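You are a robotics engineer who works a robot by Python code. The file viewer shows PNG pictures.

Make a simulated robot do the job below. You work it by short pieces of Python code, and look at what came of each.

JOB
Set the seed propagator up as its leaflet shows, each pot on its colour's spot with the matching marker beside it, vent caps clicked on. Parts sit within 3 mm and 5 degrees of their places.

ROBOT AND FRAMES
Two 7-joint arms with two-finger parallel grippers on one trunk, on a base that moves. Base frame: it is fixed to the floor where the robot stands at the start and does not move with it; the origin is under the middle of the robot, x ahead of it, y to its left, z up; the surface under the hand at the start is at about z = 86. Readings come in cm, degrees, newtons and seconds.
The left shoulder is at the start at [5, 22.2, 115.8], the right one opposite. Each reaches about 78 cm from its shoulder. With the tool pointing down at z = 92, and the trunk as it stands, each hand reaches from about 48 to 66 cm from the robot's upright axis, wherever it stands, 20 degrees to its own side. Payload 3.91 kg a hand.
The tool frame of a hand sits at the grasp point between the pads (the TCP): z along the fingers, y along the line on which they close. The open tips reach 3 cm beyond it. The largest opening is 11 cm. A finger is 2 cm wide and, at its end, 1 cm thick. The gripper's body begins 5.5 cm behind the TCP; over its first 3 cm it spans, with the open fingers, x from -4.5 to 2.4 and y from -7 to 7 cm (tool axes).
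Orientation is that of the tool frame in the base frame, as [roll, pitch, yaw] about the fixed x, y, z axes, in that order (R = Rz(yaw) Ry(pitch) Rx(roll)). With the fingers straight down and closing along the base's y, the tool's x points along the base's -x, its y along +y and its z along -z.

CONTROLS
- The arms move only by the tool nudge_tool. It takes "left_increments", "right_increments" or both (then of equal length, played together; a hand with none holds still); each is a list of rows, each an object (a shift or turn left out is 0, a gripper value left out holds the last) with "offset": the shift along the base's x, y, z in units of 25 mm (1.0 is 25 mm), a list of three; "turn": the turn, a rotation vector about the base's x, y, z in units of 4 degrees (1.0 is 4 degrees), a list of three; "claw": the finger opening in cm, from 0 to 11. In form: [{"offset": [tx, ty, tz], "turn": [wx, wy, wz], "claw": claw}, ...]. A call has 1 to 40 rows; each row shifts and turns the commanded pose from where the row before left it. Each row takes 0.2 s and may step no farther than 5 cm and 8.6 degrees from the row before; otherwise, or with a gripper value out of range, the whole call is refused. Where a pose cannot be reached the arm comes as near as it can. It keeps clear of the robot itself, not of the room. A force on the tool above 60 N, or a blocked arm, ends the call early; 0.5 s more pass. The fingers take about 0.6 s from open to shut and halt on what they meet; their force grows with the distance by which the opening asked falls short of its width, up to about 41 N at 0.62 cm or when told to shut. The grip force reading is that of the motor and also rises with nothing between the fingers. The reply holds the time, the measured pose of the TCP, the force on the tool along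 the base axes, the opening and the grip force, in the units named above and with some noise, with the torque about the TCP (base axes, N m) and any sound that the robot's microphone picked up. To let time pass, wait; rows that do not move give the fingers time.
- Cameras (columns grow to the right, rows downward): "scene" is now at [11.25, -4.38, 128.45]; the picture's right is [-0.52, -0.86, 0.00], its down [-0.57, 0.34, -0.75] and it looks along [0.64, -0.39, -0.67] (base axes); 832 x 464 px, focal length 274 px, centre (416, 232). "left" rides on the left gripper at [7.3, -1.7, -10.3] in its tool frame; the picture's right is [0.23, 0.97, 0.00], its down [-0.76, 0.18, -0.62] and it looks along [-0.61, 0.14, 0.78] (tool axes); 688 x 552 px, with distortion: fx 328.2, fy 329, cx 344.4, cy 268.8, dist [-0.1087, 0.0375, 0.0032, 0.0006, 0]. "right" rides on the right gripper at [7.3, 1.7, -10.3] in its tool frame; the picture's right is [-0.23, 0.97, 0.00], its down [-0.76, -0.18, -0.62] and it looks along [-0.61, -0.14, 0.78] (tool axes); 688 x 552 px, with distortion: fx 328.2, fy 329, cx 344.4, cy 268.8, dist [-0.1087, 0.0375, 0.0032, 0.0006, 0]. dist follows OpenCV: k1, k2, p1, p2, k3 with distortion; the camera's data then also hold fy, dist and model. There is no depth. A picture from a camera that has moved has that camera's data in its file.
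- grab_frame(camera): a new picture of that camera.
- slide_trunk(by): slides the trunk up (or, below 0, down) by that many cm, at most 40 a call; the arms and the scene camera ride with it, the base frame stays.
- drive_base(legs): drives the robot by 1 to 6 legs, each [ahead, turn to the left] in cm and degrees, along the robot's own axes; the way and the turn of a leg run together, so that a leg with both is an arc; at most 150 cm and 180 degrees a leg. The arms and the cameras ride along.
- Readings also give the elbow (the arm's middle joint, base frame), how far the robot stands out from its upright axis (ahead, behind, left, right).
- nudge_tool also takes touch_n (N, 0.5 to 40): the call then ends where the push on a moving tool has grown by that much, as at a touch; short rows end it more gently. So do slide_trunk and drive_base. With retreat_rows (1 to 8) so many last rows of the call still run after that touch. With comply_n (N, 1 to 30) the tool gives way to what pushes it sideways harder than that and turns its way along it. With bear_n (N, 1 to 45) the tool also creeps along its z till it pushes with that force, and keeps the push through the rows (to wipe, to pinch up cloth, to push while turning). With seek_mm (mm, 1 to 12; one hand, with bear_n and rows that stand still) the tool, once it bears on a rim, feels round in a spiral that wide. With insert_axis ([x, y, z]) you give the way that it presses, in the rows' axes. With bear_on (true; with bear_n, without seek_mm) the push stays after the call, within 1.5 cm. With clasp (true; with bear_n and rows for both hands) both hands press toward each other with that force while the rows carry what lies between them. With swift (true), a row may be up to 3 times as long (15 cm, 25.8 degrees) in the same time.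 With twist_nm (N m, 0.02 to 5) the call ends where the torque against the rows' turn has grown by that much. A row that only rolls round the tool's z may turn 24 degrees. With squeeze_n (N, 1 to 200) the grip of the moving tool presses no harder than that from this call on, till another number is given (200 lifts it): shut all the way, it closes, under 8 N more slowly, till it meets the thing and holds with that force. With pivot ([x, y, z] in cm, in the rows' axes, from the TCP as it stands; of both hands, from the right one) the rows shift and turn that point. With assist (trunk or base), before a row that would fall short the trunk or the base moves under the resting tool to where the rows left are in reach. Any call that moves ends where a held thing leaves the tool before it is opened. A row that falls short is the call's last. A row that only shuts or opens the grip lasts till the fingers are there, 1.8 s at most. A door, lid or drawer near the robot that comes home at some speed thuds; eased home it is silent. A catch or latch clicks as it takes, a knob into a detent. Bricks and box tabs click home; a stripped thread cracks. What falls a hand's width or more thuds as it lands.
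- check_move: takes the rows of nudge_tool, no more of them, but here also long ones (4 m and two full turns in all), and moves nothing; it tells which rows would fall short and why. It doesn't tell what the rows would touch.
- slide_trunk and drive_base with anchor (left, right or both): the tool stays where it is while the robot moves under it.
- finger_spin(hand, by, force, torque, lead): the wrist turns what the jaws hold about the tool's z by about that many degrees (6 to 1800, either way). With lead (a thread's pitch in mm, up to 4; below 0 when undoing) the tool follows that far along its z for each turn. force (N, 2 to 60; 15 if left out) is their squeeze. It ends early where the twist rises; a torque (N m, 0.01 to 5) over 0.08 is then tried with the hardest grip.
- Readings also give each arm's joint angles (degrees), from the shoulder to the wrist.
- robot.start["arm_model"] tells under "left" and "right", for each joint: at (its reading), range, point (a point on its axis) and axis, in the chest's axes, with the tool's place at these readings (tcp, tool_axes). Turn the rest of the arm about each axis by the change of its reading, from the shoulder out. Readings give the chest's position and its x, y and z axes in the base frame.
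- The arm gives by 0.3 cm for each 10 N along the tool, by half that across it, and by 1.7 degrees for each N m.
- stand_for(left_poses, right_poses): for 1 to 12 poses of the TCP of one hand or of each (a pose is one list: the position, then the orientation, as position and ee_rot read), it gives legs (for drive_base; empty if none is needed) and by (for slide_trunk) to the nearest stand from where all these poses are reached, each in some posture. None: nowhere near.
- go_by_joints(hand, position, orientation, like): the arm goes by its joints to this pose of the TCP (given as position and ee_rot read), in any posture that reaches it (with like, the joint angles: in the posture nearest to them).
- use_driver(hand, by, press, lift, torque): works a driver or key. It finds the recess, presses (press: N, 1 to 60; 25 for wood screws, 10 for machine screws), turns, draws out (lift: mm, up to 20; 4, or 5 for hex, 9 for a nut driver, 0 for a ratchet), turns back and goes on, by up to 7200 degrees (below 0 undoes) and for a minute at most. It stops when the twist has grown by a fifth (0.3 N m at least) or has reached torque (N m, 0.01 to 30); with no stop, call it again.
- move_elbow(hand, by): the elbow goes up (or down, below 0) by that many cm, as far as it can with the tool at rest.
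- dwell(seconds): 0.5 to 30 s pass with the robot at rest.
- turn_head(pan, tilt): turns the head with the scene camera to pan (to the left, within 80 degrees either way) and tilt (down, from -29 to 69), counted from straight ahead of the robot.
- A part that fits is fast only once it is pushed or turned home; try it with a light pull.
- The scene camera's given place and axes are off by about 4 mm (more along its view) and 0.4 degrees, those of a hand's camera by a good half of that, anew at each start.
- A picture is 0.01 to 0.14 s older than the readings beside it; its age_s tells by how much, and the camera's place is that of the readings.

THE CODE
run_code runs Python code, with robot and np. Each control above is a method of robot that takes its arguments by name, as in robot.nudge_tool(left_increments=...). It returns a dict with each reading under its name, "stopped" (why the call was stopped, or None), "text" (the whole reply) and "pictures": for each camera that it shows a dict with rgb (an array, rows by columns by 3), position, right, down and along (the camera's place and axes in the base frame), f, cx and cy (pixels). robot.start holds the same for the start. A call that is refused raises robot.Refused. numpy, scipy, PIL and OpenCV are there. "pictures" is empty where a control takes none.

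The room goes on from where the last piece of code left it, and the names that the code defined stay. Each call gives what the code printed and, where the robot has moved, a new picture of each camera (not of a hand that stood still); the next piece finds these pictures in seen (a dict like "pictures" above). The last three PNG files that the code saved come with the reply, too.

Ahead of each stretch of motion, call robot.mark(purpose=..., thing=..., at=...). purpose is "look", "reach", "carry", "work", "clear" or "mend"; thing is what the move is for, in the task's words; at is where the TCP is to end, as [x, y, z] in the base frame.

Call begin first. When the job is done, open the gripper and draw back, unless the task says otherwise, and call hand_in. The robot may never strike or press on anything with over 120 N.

Request:
begin()

```text
The code runs in /workdir/runs/start0.
time: 0.0
left_position: [39.83, -6.84, 110.68]
left_ee_rot: [-180.0, 0.0, -179.9]
left_contact_force: [0.3, 0.2, -0.7]
left_ft_torque: [-0.01, -0.01, -0.01]
left_finger_gap: 10.99
left_finger_force: 0.0
left_joint angles: [111.4, 1.5, -89.8, 80.3, -69.0, 94.2, -100.4]
left_elbow: [32.55, 20.85, 126.82]
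right_position: [30.28, -35.32, 110.94]
right_ee_rot: [-179.9, 0.0, -180.0]
right_contact_force: [-0.3, 0.9, 0.2]
right_ft_torque: [0.04, 0.01, 0.01]
right_finger_gap: 11.01
right_finger_force: 0.1
right_joint angles: [-9.0, 100.6, 33.7, 122.1, -67.5, 104.6, -141.0]
right_elbow: [7.87, -51.43, 121.9]
trunk travel left (down, up): [-40.0, 8.2]
robot x, y, heading: [-0.25, 0.34, -0.2]
stands out: [44.3, 29.3, 29.3, 58.0]
chest position: [-0.0, -0.05, 115.85]
chest axes: [[1.0, 0.0, 0.0], [0.0, 1.0, 0.0], [0.0, 0.0, 1.0]]
head pan, tilt: [-31.1, 41.7]
at 0 s; pictures: scene, right, left
```

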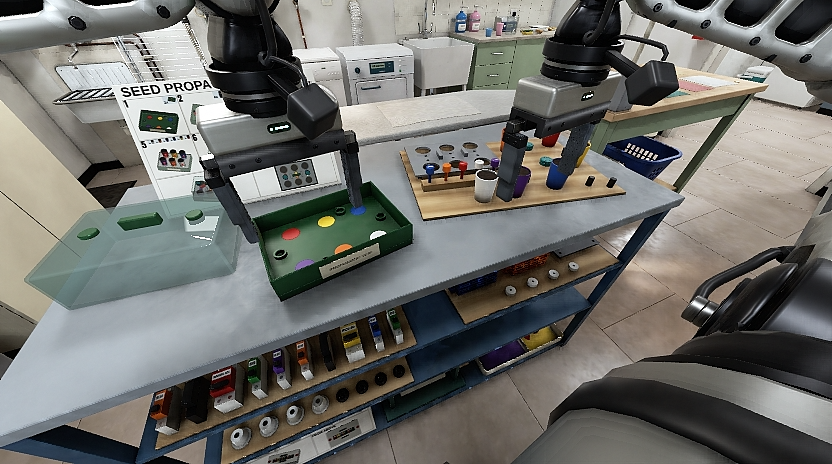

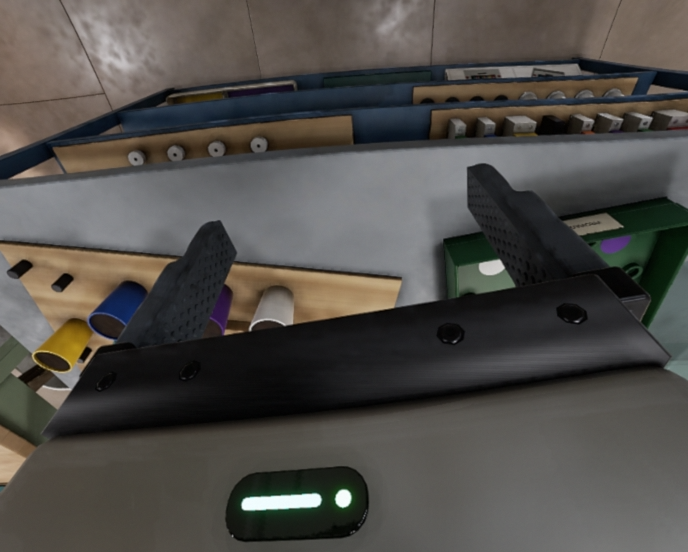

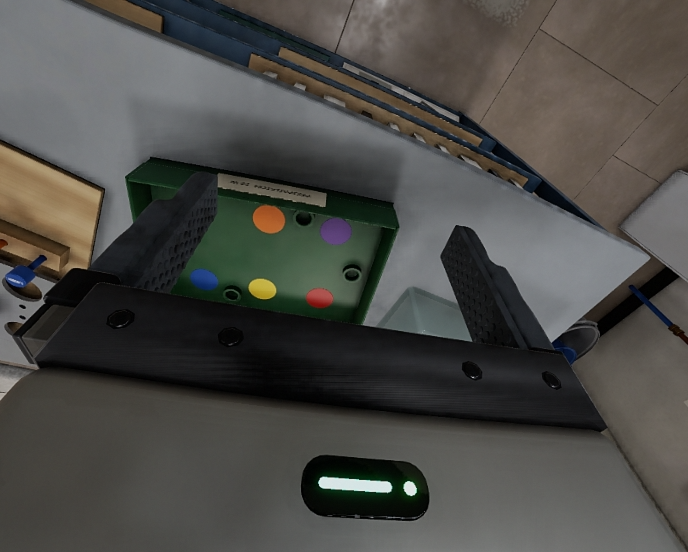

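```python
from PIL import Image
import cv2, json
print(robot.start.keys())
P=robot.start['pictures']
for k,v in P.items():
    print(k,{a:(b if a!='rgb' else b.shape) for a,b in v.items()})
def crop(p,box,s,name):
    im=Image.fromarray(p['rgb']).crop(box)
    im=im.resize((int(im.width*s),int(im.height*s)),Image.LANCZOS); im.save(name)
crop(P['scene'],(100,60,380,230),5,'a.png')
crop(P['scene'],(380,100,660,240),5,'b.png')
crop(P['scene'],(10,160,430,330),3.5,'c.png')
print(json.dumps(robot.start['arm_model'],default=str))
```

```text
dict_keys(['stopped', 'text', 'time', 'left_position', 'left_ee_rot', 'left_contact_force', 'left_ft_torque', 'left_finger_gap', 'left_finger_force', 'left_joint angles', 'left_elbow', 'right_position', 'right_ee_rot', 'right_contact_force', 'right_ft_torque', 'right_finger_gap', 'right_finger_force', 'right_joint angles', 'right_elbow', 'trunk travel left (down, up)', 'robot x, y, heading', 'stands out', 'chest position', 'chest axes', 'head pan, tilt', 'pictures', 'arm_model'])
scene {'position': array([ 11.25,  -4.38, 128.45]), 'right': array([-0.5169, -0.856 ,  0.    ]), 'down': array([-0.5695,  0.3439, -0.7466]), 'along': array([ 0.6391, -0.3859, -0.6653]), 'f': 273.9, 'cx': 416.0, 'cy': 232.0, 'age_s': 0.099, 'rgb': (464, 832, 3)}
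right {'position': array([ 23.1 , -33.62, 121.24]), 'right': array([ 0.2271,  0.9739, -0.0013]), 'down': array([ 0.7617, -0.1767,  0.6234]), 'along': array([ 0.6069, -0.1425, -0.7819]), 'f': 328.2, 'cx': 344.4, 'cy': 268.8, 'fy': 329.0, 'dist': array([-0.1087,  0.0375,  0.0032,  0.0006,  0.    ]), 'model': 'radial', 'age_s': 0.085, 'rgb': (552, 688, 3)}
left {'position': array([ 32.55,  -8.64, 120.74]), 'right': array([-2.267e-01,  9.739e-01,  9.000e-04]), 'down': array([0.7627, 0.1769, 0.6221]), 'along': array([ 0.6057,  0.1417, -0.783 ]), 'f': 328.2, 'cx': 344.4, 'cy': 268.8, 'fy': 329.0, 'dist': array([-0.1087,  0.0375,  0.0032,  0.0006,  0.    ]), 'model': 'radial', 'age_s': 0.097, 'rgb': (552, 688, 3)}
{"left": {"at": [111.43, 1.52, -89.82, 80.26, -68.97, 94.25, -100.4], "range": [[-66.0, 170.0], [-23.0, 147.0], [-147.0, 147.0], [2.0, 144.0], [-164.0, 164.0], [-115.0, 115.0], [-172.0, 172.0]], "point": [[5.0, 15.78, 0.0], [5.0, 22.22, 0.0], [13.31, 22.46, 3.26], [32.74, 21.01, 10.89], [36.23, 12.37, 12.29], [39.77, -6.84, 13.75], [39.77, -6.84, 8.25]], "axis": [[0.0, -1.0, 0.0], [-0.3653, 0.0, 0.9309], [-0.9306, -0.0265, -0.3652], [0.3654, -0.0032, -0.9309], [-0.1805, 0.9808, -0.0742], [0.9835, 0.181, -0.0002], [0.0001, 0.0002, 1.0]], "slides": [false, false, false, false, false, false, false], "tcp": [39.76, -6.85, -5.25], "tool_axes": [[-1.0, -0.0004, 0.0001], [-0.0004, 1.0, -0.0002], [-0.0001, -0.0002, -1.0]]}, "right": {"at": [-8.97, 100.6, 33.74, 122.13, -67.47, 104.58, -140.98], "range": [[-66.0, 170.0], [-23.0, 147.0], [-147.0, 147.0], [2.0, 144.0], [-164.0, 164.0], [-115.0, 115.0], [-172.0, 172.0]], "point": [[5.0, -15.78, 0.0], [5.0, -22.22, 0.0], [5.26, -31.0, 1.62], [7.67, -51.27, 6.23], [15.61, -47.21, 9.28], [30.35, -35.28, 14.18], [30.35, -35.29, 8.68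]], "axis": [[0.0, -1.0, 0.0], [-0.9878, 0.0, 0.1559], [0.0287, -0.9829, 0.1817], [-0.4212, 0.1529, 0.894], [0.7524, 0.6093, 0.2503], [-0.6291, 0.7773, -0.0009], [-0.0005, -0.0016, -1.0]], "slides": [false, false, false, false, false, false, false], "tcp": [30.34, -35.31, -4.82], "tool_axes": [[-1.0, 0.0007, 0.0005], [0.0007, 1.0, -0.0016], [-0.0005, -0.0016, -1.0]]}}
at 0 s; pictures: a.png, b.png, c.png
```

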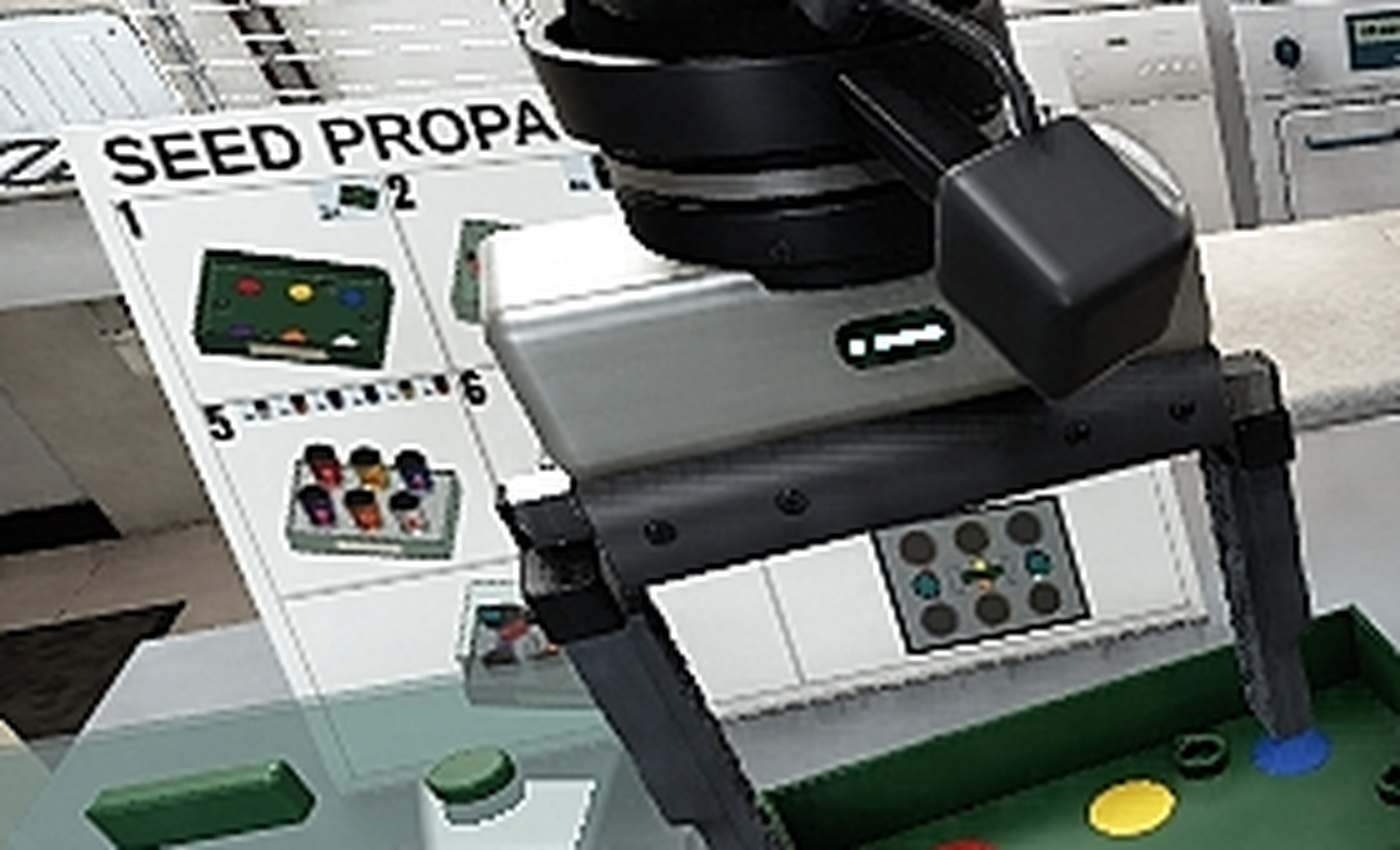

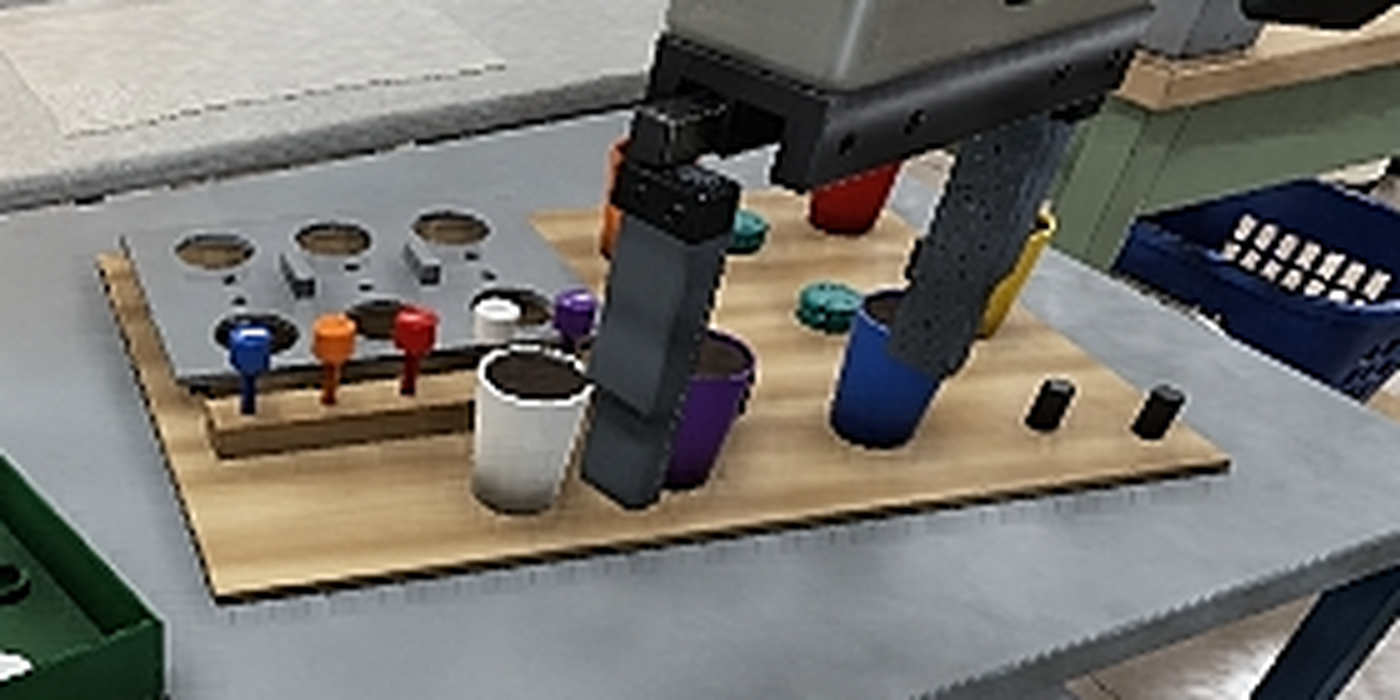

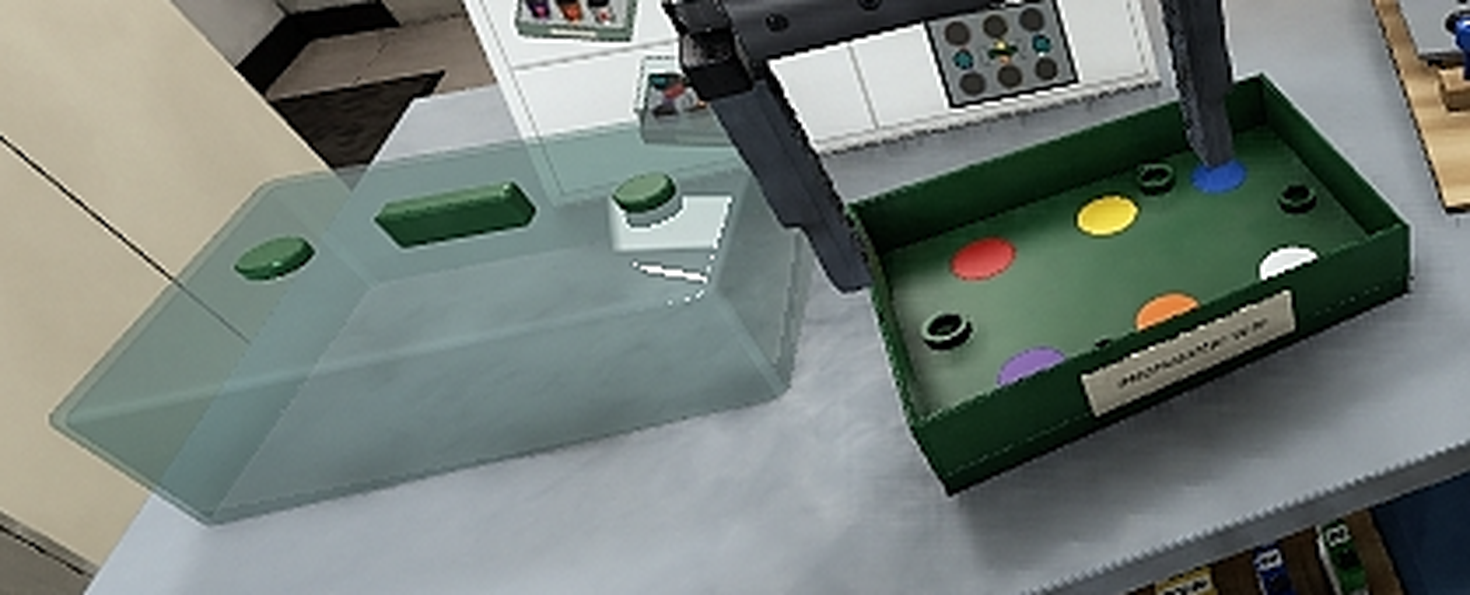

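```python
from scipy.spatial.transform import Rotation as Rot
np.set_printoptions(precision=2,suppress=True,linewidth=160)
def Kof(p): return np.array([[p['f'],0,p['cx']],[0,p.get('fy',p['f']),p['cy']],[0,0,1.]])
def Dof(p): return np.array(p.get('dist',np.zeros(5)),float)
def Rof(p): return np.array([p['right'],p['down'],p['along']],float)
def ray(p,u,v):
    n=cv2.undistortPointsIter(np.array([[[u,v]]],float),Kof(p),Dof(p),None,None,(3,100,1e-9))[0,0]
    d=Rof(p).T@np.array([n[0],n[1],1.]); return np.array(p['position'],float),d/np.linalg.norm(d)
def onz(p,u,v,z):
    o,d=ray(p,u,v); return o+d*(z-o[2])/d[2]
def proj(p,X):
    X=np.atleast_2d(np.array(X,float)); c=(X-p['position'])@Rof(p).T
    x=c[:,0]/c[:,2]; y=c[:,1]/c[:,2]; k1,k2,p1,p2,k3=Dof(p); r2=x*x+y*y
    f=1+k1*r2+k2*r2**2+k3*r2**3
    xd=x*f+2*p1*x*y+p2*(r2+2*x*x); yd=y*f+p1*(r2+2*y*y)+2*p2*x*y
    uv=np.stack([p['f']*xd+p['cx'],p.get('fy',p['f'])*yd+p['cy']],1)
    uv[c[:,2]<=0]=-1e4
    return uv
def tri(obs):
    A=np.zeros((3,3));b=np.zeros(3);rs=[]
    for p,u,v in obs:
        o,d=ray(p,u,v); M=np.eye(3)-np.outer(d,d); A+=M;b+=M@o; rs.append((o,M))
    X=np.linalg.solve(A,b); return X,[round(float(np.linalg.norm(M@(X-o))),2) for o,M in rs]
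def ortho(p,z,x0,x1,y0,y1,s,name=None,grid=5):
    # up = +x, left = +y
    H=int((x1-x0)*s);W=int((y1-y0)*s)
    xs=x1-(np.arange(H)+.5)/s; ys=y1-(np.arange(W)+.5)/s
    XX,YY=np.meshgrid(xs,ys,indexing='ij')
    uv=proj(p,np.stack([XX.ravel(),YY.ravel(),np.full(XX.size,z)],1)).astype(np.float32)
    im=cv2.remap(p['rgb'],uv[:,0].reshape(H,W),uv[:,1].reshape(H,W),cv2.INTER_CUBIC)
    if grid:
        for x in np.arange(np.ceil(x0/grid)*grid,x1,grid):
            r=int((x1-x)*s); ov=im.copy(); cv2.line(ov,(0,r),(W,r),(255,255,0),1); im=cv2.addWeighted(ov,.3,im,.7,0); cv2.putText(im,'%g'%x,(2,r-2),0,.4,(255,0,0),1)
        for y in np.arange(np.ceil(y0/grid)*grid,y1,grid):
            c=int((y1-y)*s); ov=im.copy(); cv2.line(ov,(c,0),(c,H),(255,255,0),1); im=cv2.addWeighted(ov,.3,im,.7,0); cv2.putText(im,'%g'%y,(c+2,12),0,.4,(255,0,0),1)
    if name: Image.fromarray(im).save(name)
    return im
S0=P['scene'];L0=P['left'];R0=P['right']
ortho(S0,86,15,100,-95,50,10,'a.png')
ortho(L0,86.3,20,70,-40,25,16,'b.png')
ortho(R0,86.8,15,65,-80,0,16,'c.png')
```

```text
at 0 s; pictures: a.png, b.png, c.png
```

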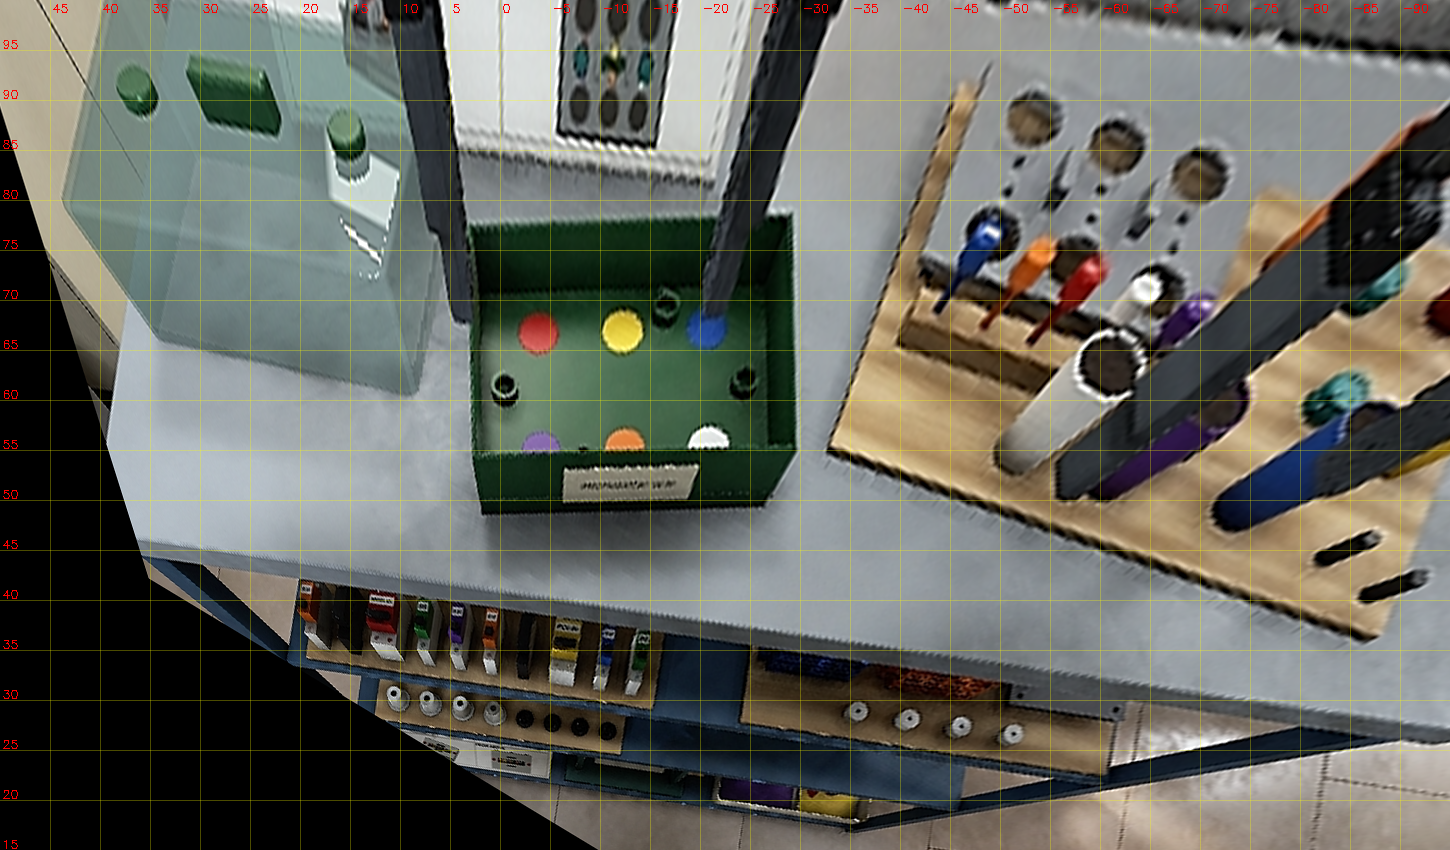

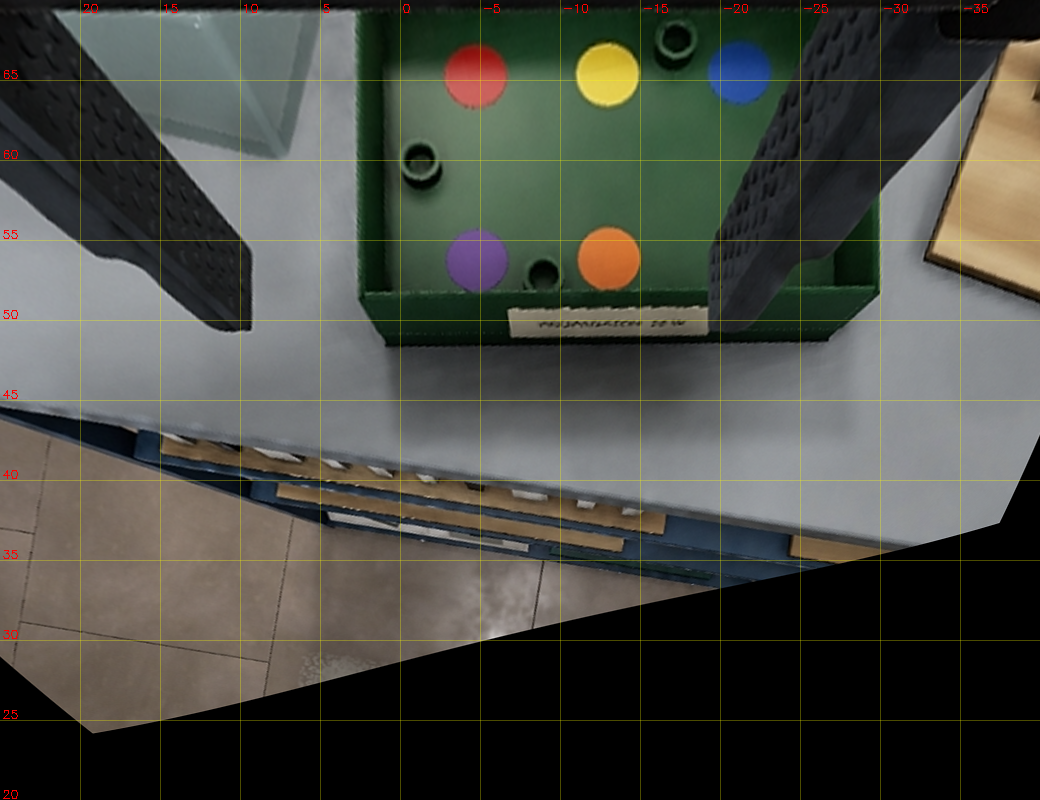

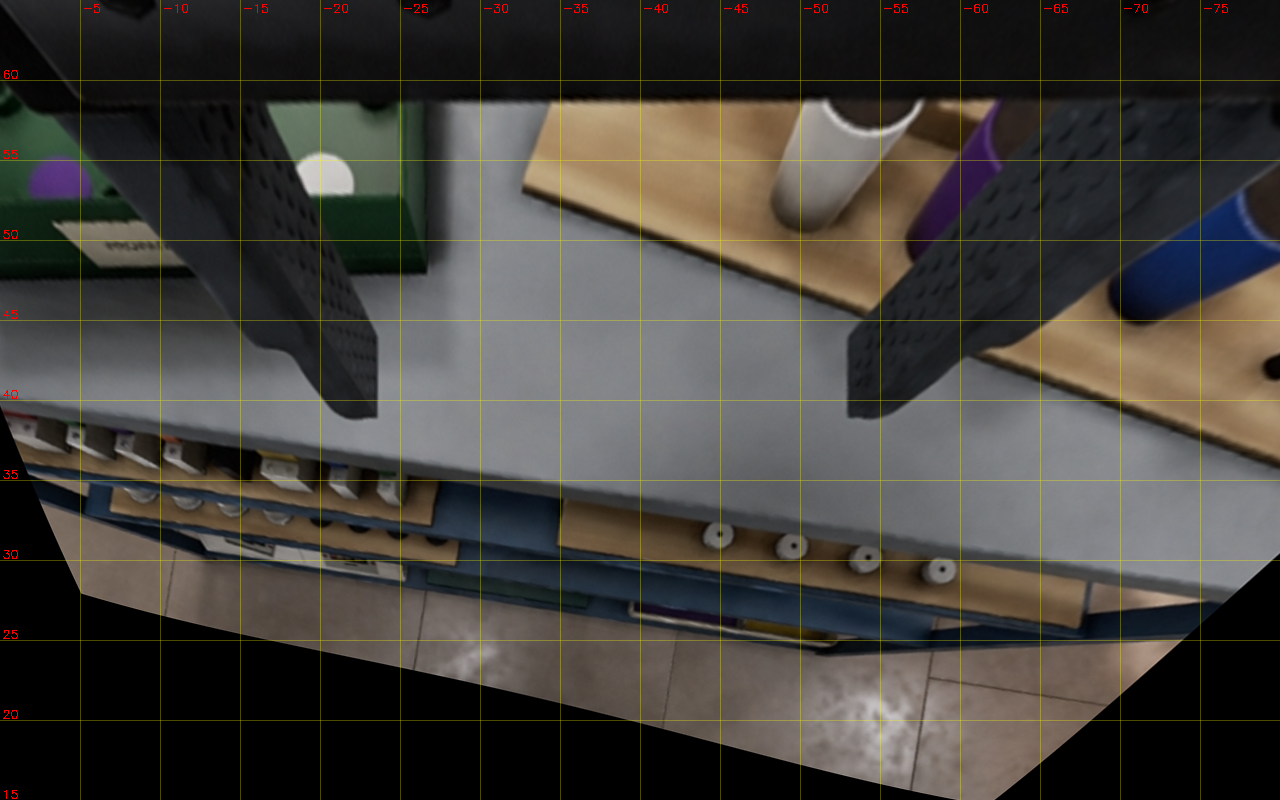

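```python
a=onz(S0,169,218,86);b=onz(S0,342,184,86);print(a,b)
n=np.cross(b-a,[0,0,1]);n/=np.linalg.norm(n)
o,d=ray(S0,112,85); t=((a-o)@n)/(d@n); print(o+t*d,n)
def Rm(e): return Rot.from_euler('xyz',e,degrees=True).as_matrix()
def Eu(R): return Rot.from_matrix(R).as_euler('xyz',degrees=True)
cur=robot.start
def pose(h): return np.array(cur[h+'_position'],float),Rm(cur[h+'_ee_rot'])
for h,p in (('left',L0),('right',R0)):
    t,R=pose(h); print(R.T@(p['position']-t), Rof(p)@R)
print(cur['text'])
```

```text
[88.03 20.56 86.  ] [ 81.03 -21.45  86.  ]
[ 87.03  14.57 115.24] [-0.99  0.16  0.  ]
[  7.28  -1.79 -10.06] [[ 0.22  0.97 -0.  ]
 [-0.76  0.18 -0.62]
 [-0.61  0.14  0.78]]
[  7.18   1.68 -10.3 ] [[-0.23  0.97 -0.  ]
 [-0.76 -0.18 -0.62]
 [-0.61 -0.14  0.78]]
time: 0.0
left_position: [39.83, -6.84, 110.68]
left_ee_rot: [-180.0, 0.0, -179.9]
left_contact_force: [0.3, 0.2, -0.7]
left_ft_torque: [-0.01, -0.01, -0.01]
left_finger_gap: 10.99
left_finger_force: 0.0
left_joint angles: [111.4, 1.5, -89.8, 80.3, -69.0, 94.2, -100.4]
left_elbow: [32.55, 20.85, 126.82]
right_position: [30.28, -35.32, 110.94]
right_ee_rot: [-179.9, 0.0, -180.0]
right_contact_force: [-0.3, 0.9, 0.2]
right_ft_torque: [0.04, 0.01, 0.01]
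right_finger_gap: 11.01
right_finger_force: 0.1
right_joint angles: [-9.0, 100.6, 33.7, 122.1, -67.5, 104.6, -141.0]
right_elbow: [7.87, -51.43, 121.9]
trunk travel left (down, up): [-40.0, 8.2]
robot x, y, heading: [-0.25, 0.34, -0.2]
stands out: [44.3, 29.3, 29.3, 58.0]
chest position: [-0.0, -0.05, 115.85]
chest axes: [[1.0, 0.0, 0.0], [0.0, 1.0, 0.0], [0.0, 0.0, 1.0]]
head pan, tilt: [-31.1, 41.7]
at 0 s; pictures: none, as the robot has not moved
```

```python
CAM={}
for h,p in (('left',L0),('right',R0)):
    sg=-1 if h=='left' else 1
    t,R=pose(h); CAM[h]=(np.array([7.3,1.7*sg,-10.3]),Rof(p)@R)
def simcam(h,t,R):
    p=dict(P[h]); p['position']=t+R@CAM[h][0]; M=CAM[h][1]@R.T
    p['right'],p['down'],p['along']=M; return p
def tool(yaw,tilt,roll=0):
    # fingers lean by tilt from straight down toward the heading yaw; camera on the near/lower side
    return Rot.from_euler('z',yaw,degrees=True).as_matrix()@Rot.from_euler('y',-tilt,degrees=True).as_matrix()@np.diag([-1.,1,-1])@Rot.from_euler('z',roll,degrees=True).as_matrix()
def rows_to(h,wps,step=4.0,ang=7.5,start=None,ease=True):
    # wps: list of (pos,R,claw or None); straight segments
    t,R=start if start is not None else cmd[h]; rows=[]
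    for w in wps:
        t1=np.array(w[0],float);R1=w[1] if w[1] is not None else R; cl=w[2] if len(w)>2 else None
        st=w[3] if len(w)>3 else step
        rv=Rot.from_matrix(R1@R.T).as_rotvec(degrees=True)
        n=max(1,int(np.ceil(max(np.linalg.norm(t1-t)/st,np.linalg.norm(rv)/ang))))
        for i in range(n):
            r={'offset':list((t1-t)/n/2.5),'turn':list(rv/n/4)}
            if cl is not None: r['claw']=float(cl)
            rows.append(r)
        t,R=t1,R1
    return rows
cmd={h:pose(h) for h in ('left','right')}
A=np.array([86.8,13.5,86]);B=np.array([81,-21.4,86]);up=np.array([0,0,29.])
ims=[]
for t,yaw,tilt,roll in [((62,14,112),-38,48,0),((62,12,110),-35,52,0),((64,8,110),-28,50,0),((60,18,114),-42,46,0)]:
    R=tool(yaw,tilt,roll); p=simcam('left',np.array(t,float),R); im=L0['rgb'].copy()
    for f in np.linspace(0,1,5):
        cv2.polylines(im,[proj(p,[A+(B-A)*f+up*g for g in np.linspace(0,1,9)]).astype(np.int32)],False,(255,0,0),2)
    for g in (0,.28,.58,.88,1):
        cv2.polylines(im,[proj(p,[A+(B-A)*f+up*g for f in np.linspace(0,1,9)]).astype(np.int32)],False,(255,255,0),2)
    ims.append(im)
    print(p['position'],robot.check_move(left_increments=rows_to('left',[(t,R)]))['text'])
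Image.fromarray(np.vstack([np.hstack(ims[:2]),np.hstack(ims[2:])])).save('a.png')
```

```text
[ 51.07  20.38 113.47] every row is in reach
[ 50.69  17.84 110.59] every row is in reach
[ 52.09  12.41 111.03] every row is in reach
[ 49.59  25.09 115.9 ] left hand would fall short: row 9 (row 9: joint 7 at its end (1 is at the shoulder); short by 3.0 cm and 6.0 degrees; another posture of the arm reaches the last pose; with assist the robot looks for a place from which the rows are in reach)
at 0 s; pictures: scene, a.png
```

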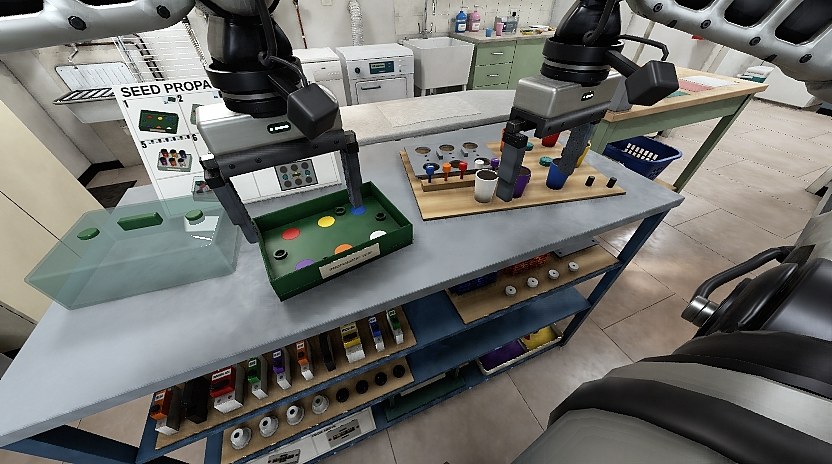

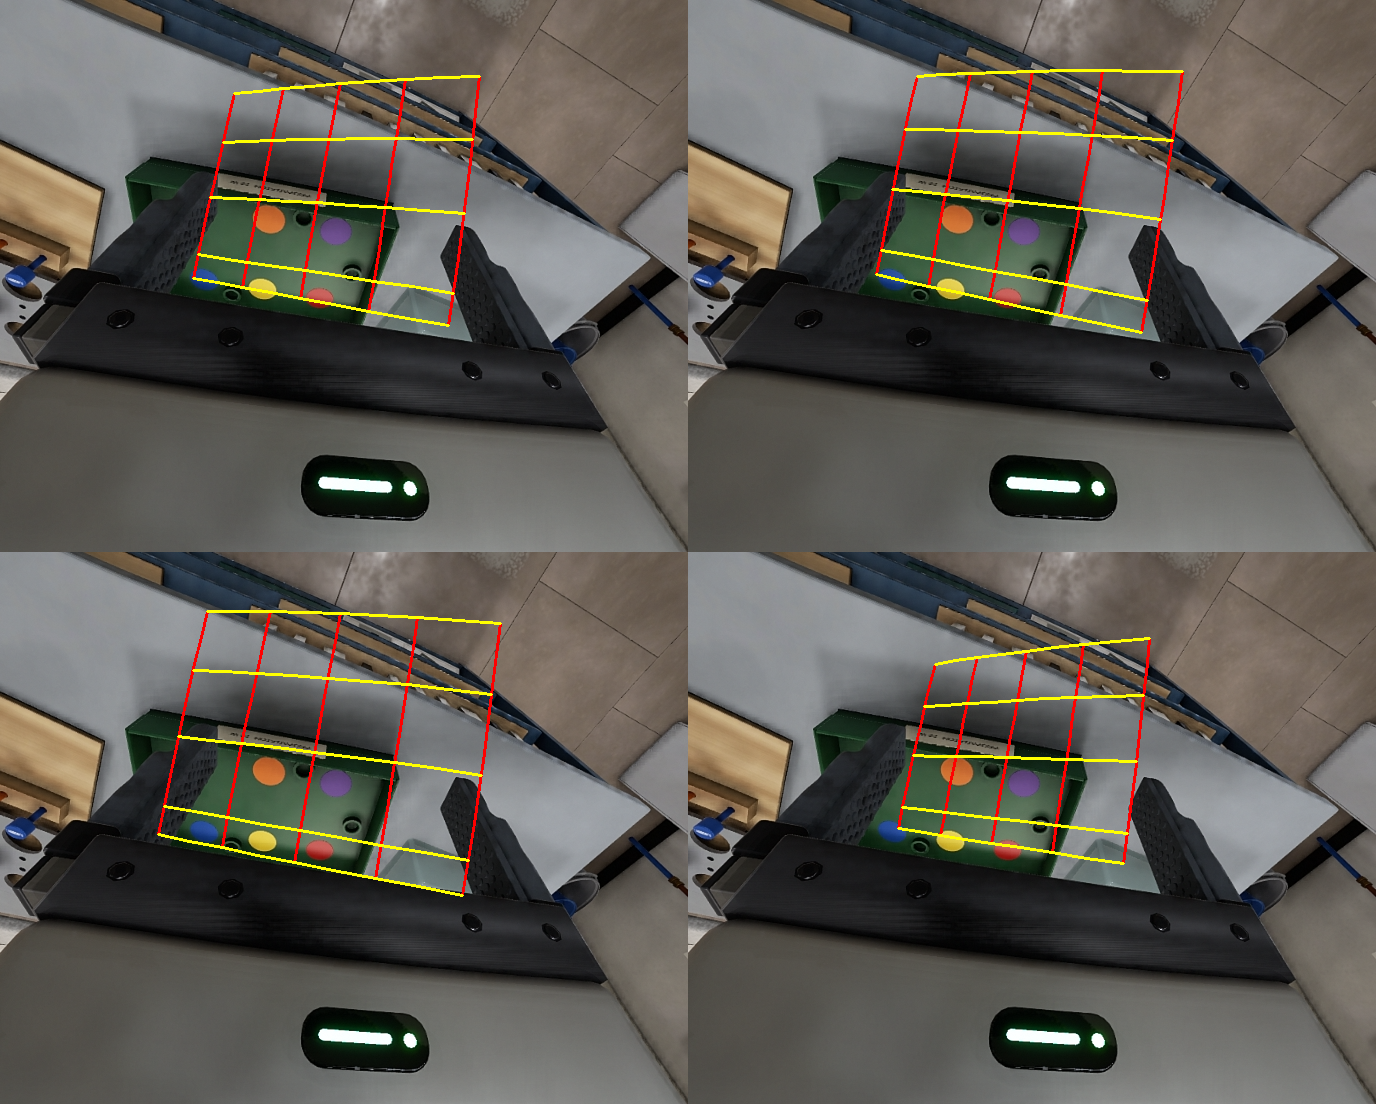

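```python
ims=[]
brd=np.array([[54,-33,86.6],[36,-87,86.6],[70,-99,86.6],[88,-45,86.6]])
for t,yaw,tilt,roll in [((44,-58,112),-25,18,0),((42,-56,113),-35,22,0),((46,-60,112),-20,14,0),((40,-58,112),-30,20,0)]:
    R=tool(yaw,tilt,roll); p=simcam('right',np.array(t,float),R); im=R0['rgb'].copy()
    for i in range(4):
        cv2.polylines(im,[proj(p,[brd[i]+(brd[(i+1)%4]-brd[i])*g for g in np.linspace(0,1,9)]).astype(np.int32)],False,(255,0,0),2)
    ims.append(im)
    print(p['position'],robot.check_move(right_increments=rows_to('right',[(t,R)]))['text'])
Image.fromarray(np.vstack([np.hstack(ims[:2]),np.hstack(ims[2:])])).save('a.png')
print(robot.check_move(left_increments=rows_to('left',[((64,9,110.5),tool(-33,51))]))['text'])
```

```text
[ 35.54 -52.18 119.54] every row is in reach
[ 34.27 -48.51 119.82] every row is in reach
[ 37.58 -55.13 120.23] right hand would fall short: row 8 (row 8: joint 7 at its end (1 is at the shoulder); short by 1.4 cm and 1.0 degrees; another posture of the arm reaches the last pose; with assist the robot looks for a place from which the rows are in reach)
[ 31.86 -51.34 119.18] every row is in reach
every row is in reach
at 0 s; pictures: scene, a.png
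```

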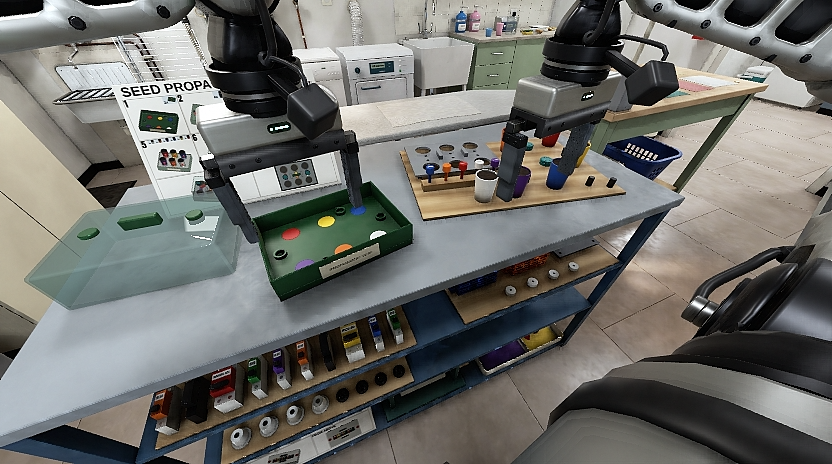

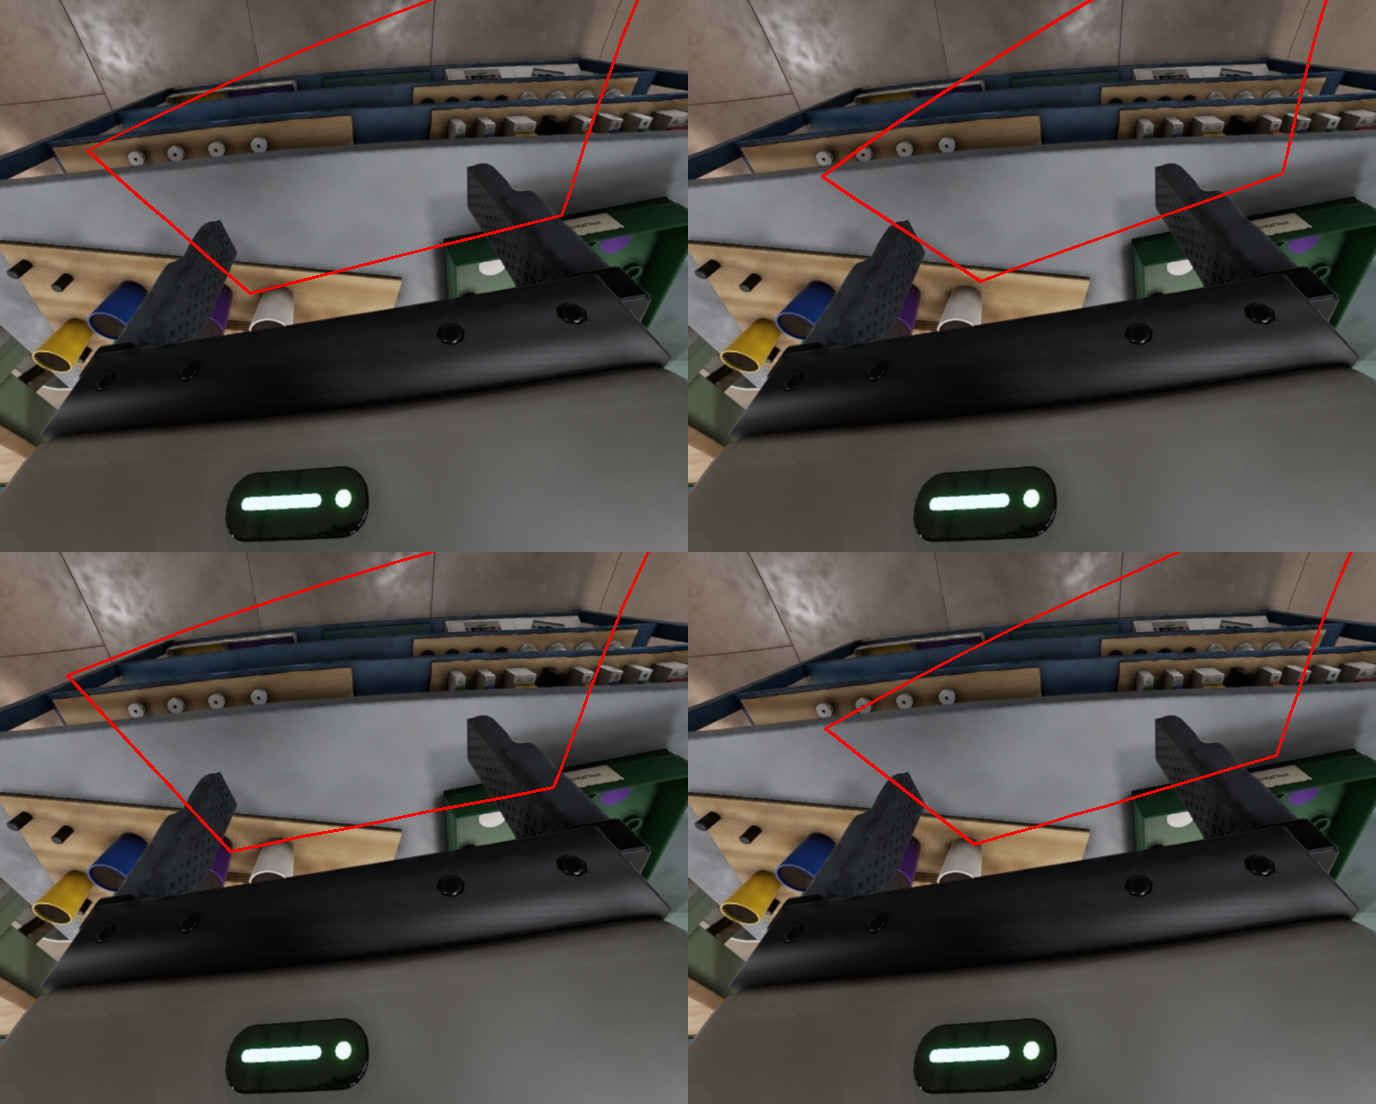

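```python
LOG=[]
def upd(r,show=True):
    global cur
    cur=r; LOG.append({k:v for k,v in r.items() if k!='pictures'})
    if show: print(r['text'])
    return r
def lin(h,t1,R1,n,claw=None):
    t,R=cmd[h]; t1=np.array(t1,float); rv=Rot.from_matrix(R1@R.T).as_rotvec(degrees=True)
    return [dict(offset=list((t1-t)/n/2.5),turn=list(rv/n/4),**({} if claw is None else {'claw':claw})) for i in range(n)]
tl,Rl=np.array([64,9,110.5]),tool(-33,51)
tr,Rr=np.array([41,-58,112.]),tool(-32,15)
rl=lin('left',tl,Rl,10); rr=lin('right',tr,Rr,10)
print(robot.check_move(left_increments=rl,right_increments=rr)['text'])
robot.mark(purpose='look',thing='leaflet and the parts on the board',at=list(tl))
r=upd(robot.nudge_tool(left_increments=rl,right_increments=rr))
cmd['left']=(tl,Rl);cmd['right']=(tr,Rr)
print(r['pictures'].keys())
```

```text
every row is in reach
time: 2.5
left_position: [63.84, 8.8, 110.44]
left_ee_rot: [-180.0, 50.9, 146.8]
left_contact_force: [0.3, -1.1, 0.1]
left_ft_torque: [-0.03, -0.02, 0.02]
left_finger_gap: 10.99
left_finger_force: 0.1
left_joint angles: [98.7, 33.0, -90.7, 80.4, -99.2, 46.3, -159.7]
left_elbow: [31.09, 36.79, 119.56]
right_position: [40.99, -58.1, 112.13]
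right_ee_rot: [-179.9, 14.9, 147.8]
right_contact_force: [0.3, 0.3, 0.0]
right_ft_torque: [0.02, 0.0, -0.02]
right_finger_gap: 11.01
right_finger_force: 0.1
right_joint angles: [-17.1, 105.8, 27.5, 76.5, -83.8, 89.4, -154.6]
right_elbow: [9.16, -50.45, 123.74]
left joints allow a turn about the tool's z of: [10.0, -340.0]
right joints allow a turn about the tool's z of: [330.0, -10.0]
trunk travel left (down, up): [-40.0, 8.2]
robot x, y, heading: [-0.25, 0.34, -0.2]
stands out: [69.9, 29.3, 43.0, 64.6]
chest position: [-0.0, -0.02, 115.59]
chest axes: [[1.0, 0.0, 0.0001], [0.0, 1.0, 0.0002], [-0.0001, -0.0002, 1.0]]
head pan, tilt: [-31.1, 41.7]
dict_keys([])
at 2 s; pictures: scene, right, left
```

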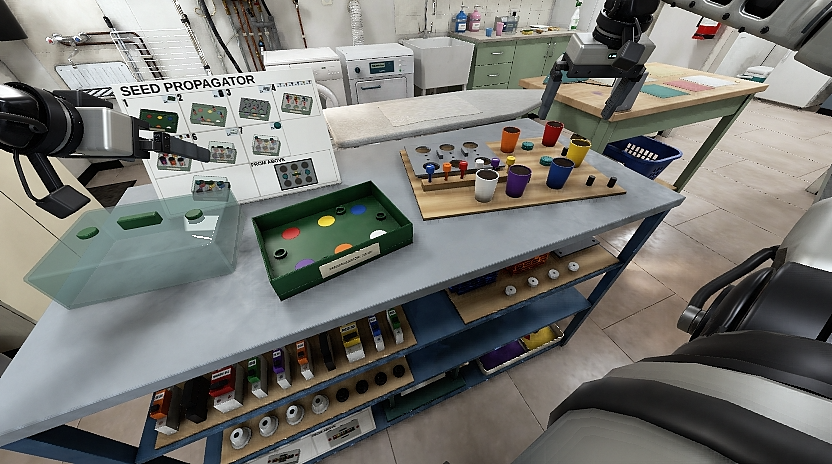

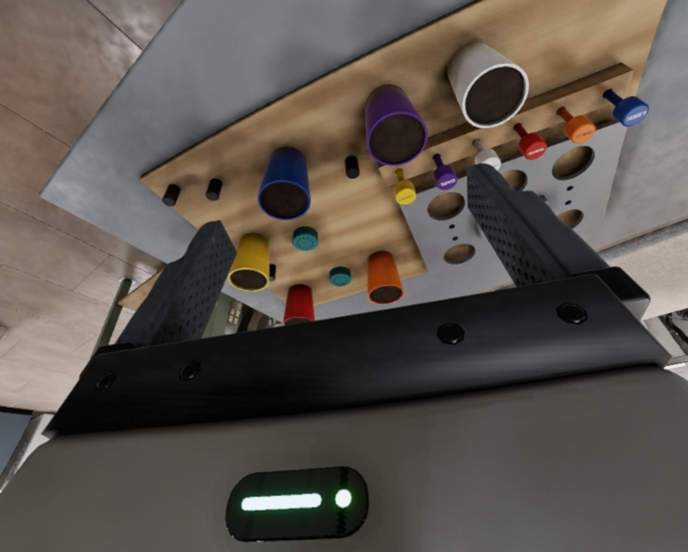

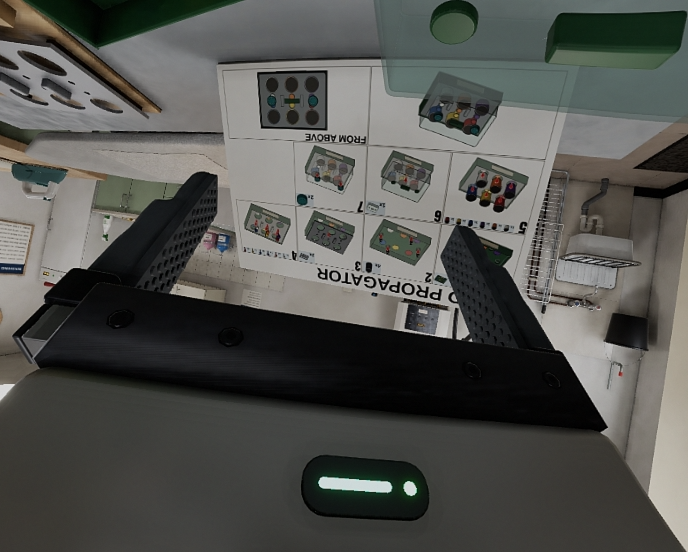

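```python
def grab(c,n=4):
    ps=[robot.grab_frame(camera=c)['pictures'][c] for i in range(n)]
    p=dict(ps[0]); p['rgb']=np.mean([q['rgb'].astype(float) for q in ps],0).round().astype(np.uint8)
    for k in ('position','right','down','along'): p[k]=np.mean([q[k] for q in ps],0)
    p['spread']=np.std([q['position'] for q in ps],0)
    return p
L1=grab('left',8);R1=grab('right',8);S1=grab('scene',8)
print(L1['spread'],R1['spread'],S1['spread'],L1['position'],R1['position'],S1['position'])
def undist(p,uv): return cv2.undistortPoints(np.array(uv,float).reshape(-1,1,2),Kof(p),Dof(p)).reshape(-1,2)
def rectify(p,quad,W,H):
    n=undist(p,quad); Hm=cv2.getPerspectiveTransform(np.float32([[0,0],[W,0],[W,H],[0,H]]),np.float32(n*1000))
    xx,yy=np.meshgrid(np.arange(W),np.arange(H)); q=cv2.perspectiveTransform(np.stack([xx,yy],-1).reshape(-1,1,2).astype(float),Hm).reshape(-1,2)/1000
    X=np.c_[q,np.ones(len(q))]@Rof(p)+p['position']; uv=proj(p,X).astype(np.float32)
    return cv2.remap(p['rgb'],uv[:,0].reshape(H,W),uv[:,1].reshape(H,W),cv2.INTER_LANCZOS4)
im=rectify(L1,[(522,310),(241,268),(218,62),(578,65)],2400,1800)
im=np.clip(im.astype(float)*1.55,0,255).astype(np.uint8); LEAF=im
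Image.fromarray(im[150:700,500:]).save('a.png')
Image.fromarray(im[650:1250,:1900]).save('b.png')
Image.fromarray(im[1150:,200:2200]).save('c.png')
```

```text
[0. 0. 0.] [0. 0. 0.] [0. 0. 0.] [ 52.28  14.26 111.14] [ 33.99 -51.52 120.22] [ 11.24  -4.39 128.31]
at 2 s; pictures: a.png, b.png, c.png
```

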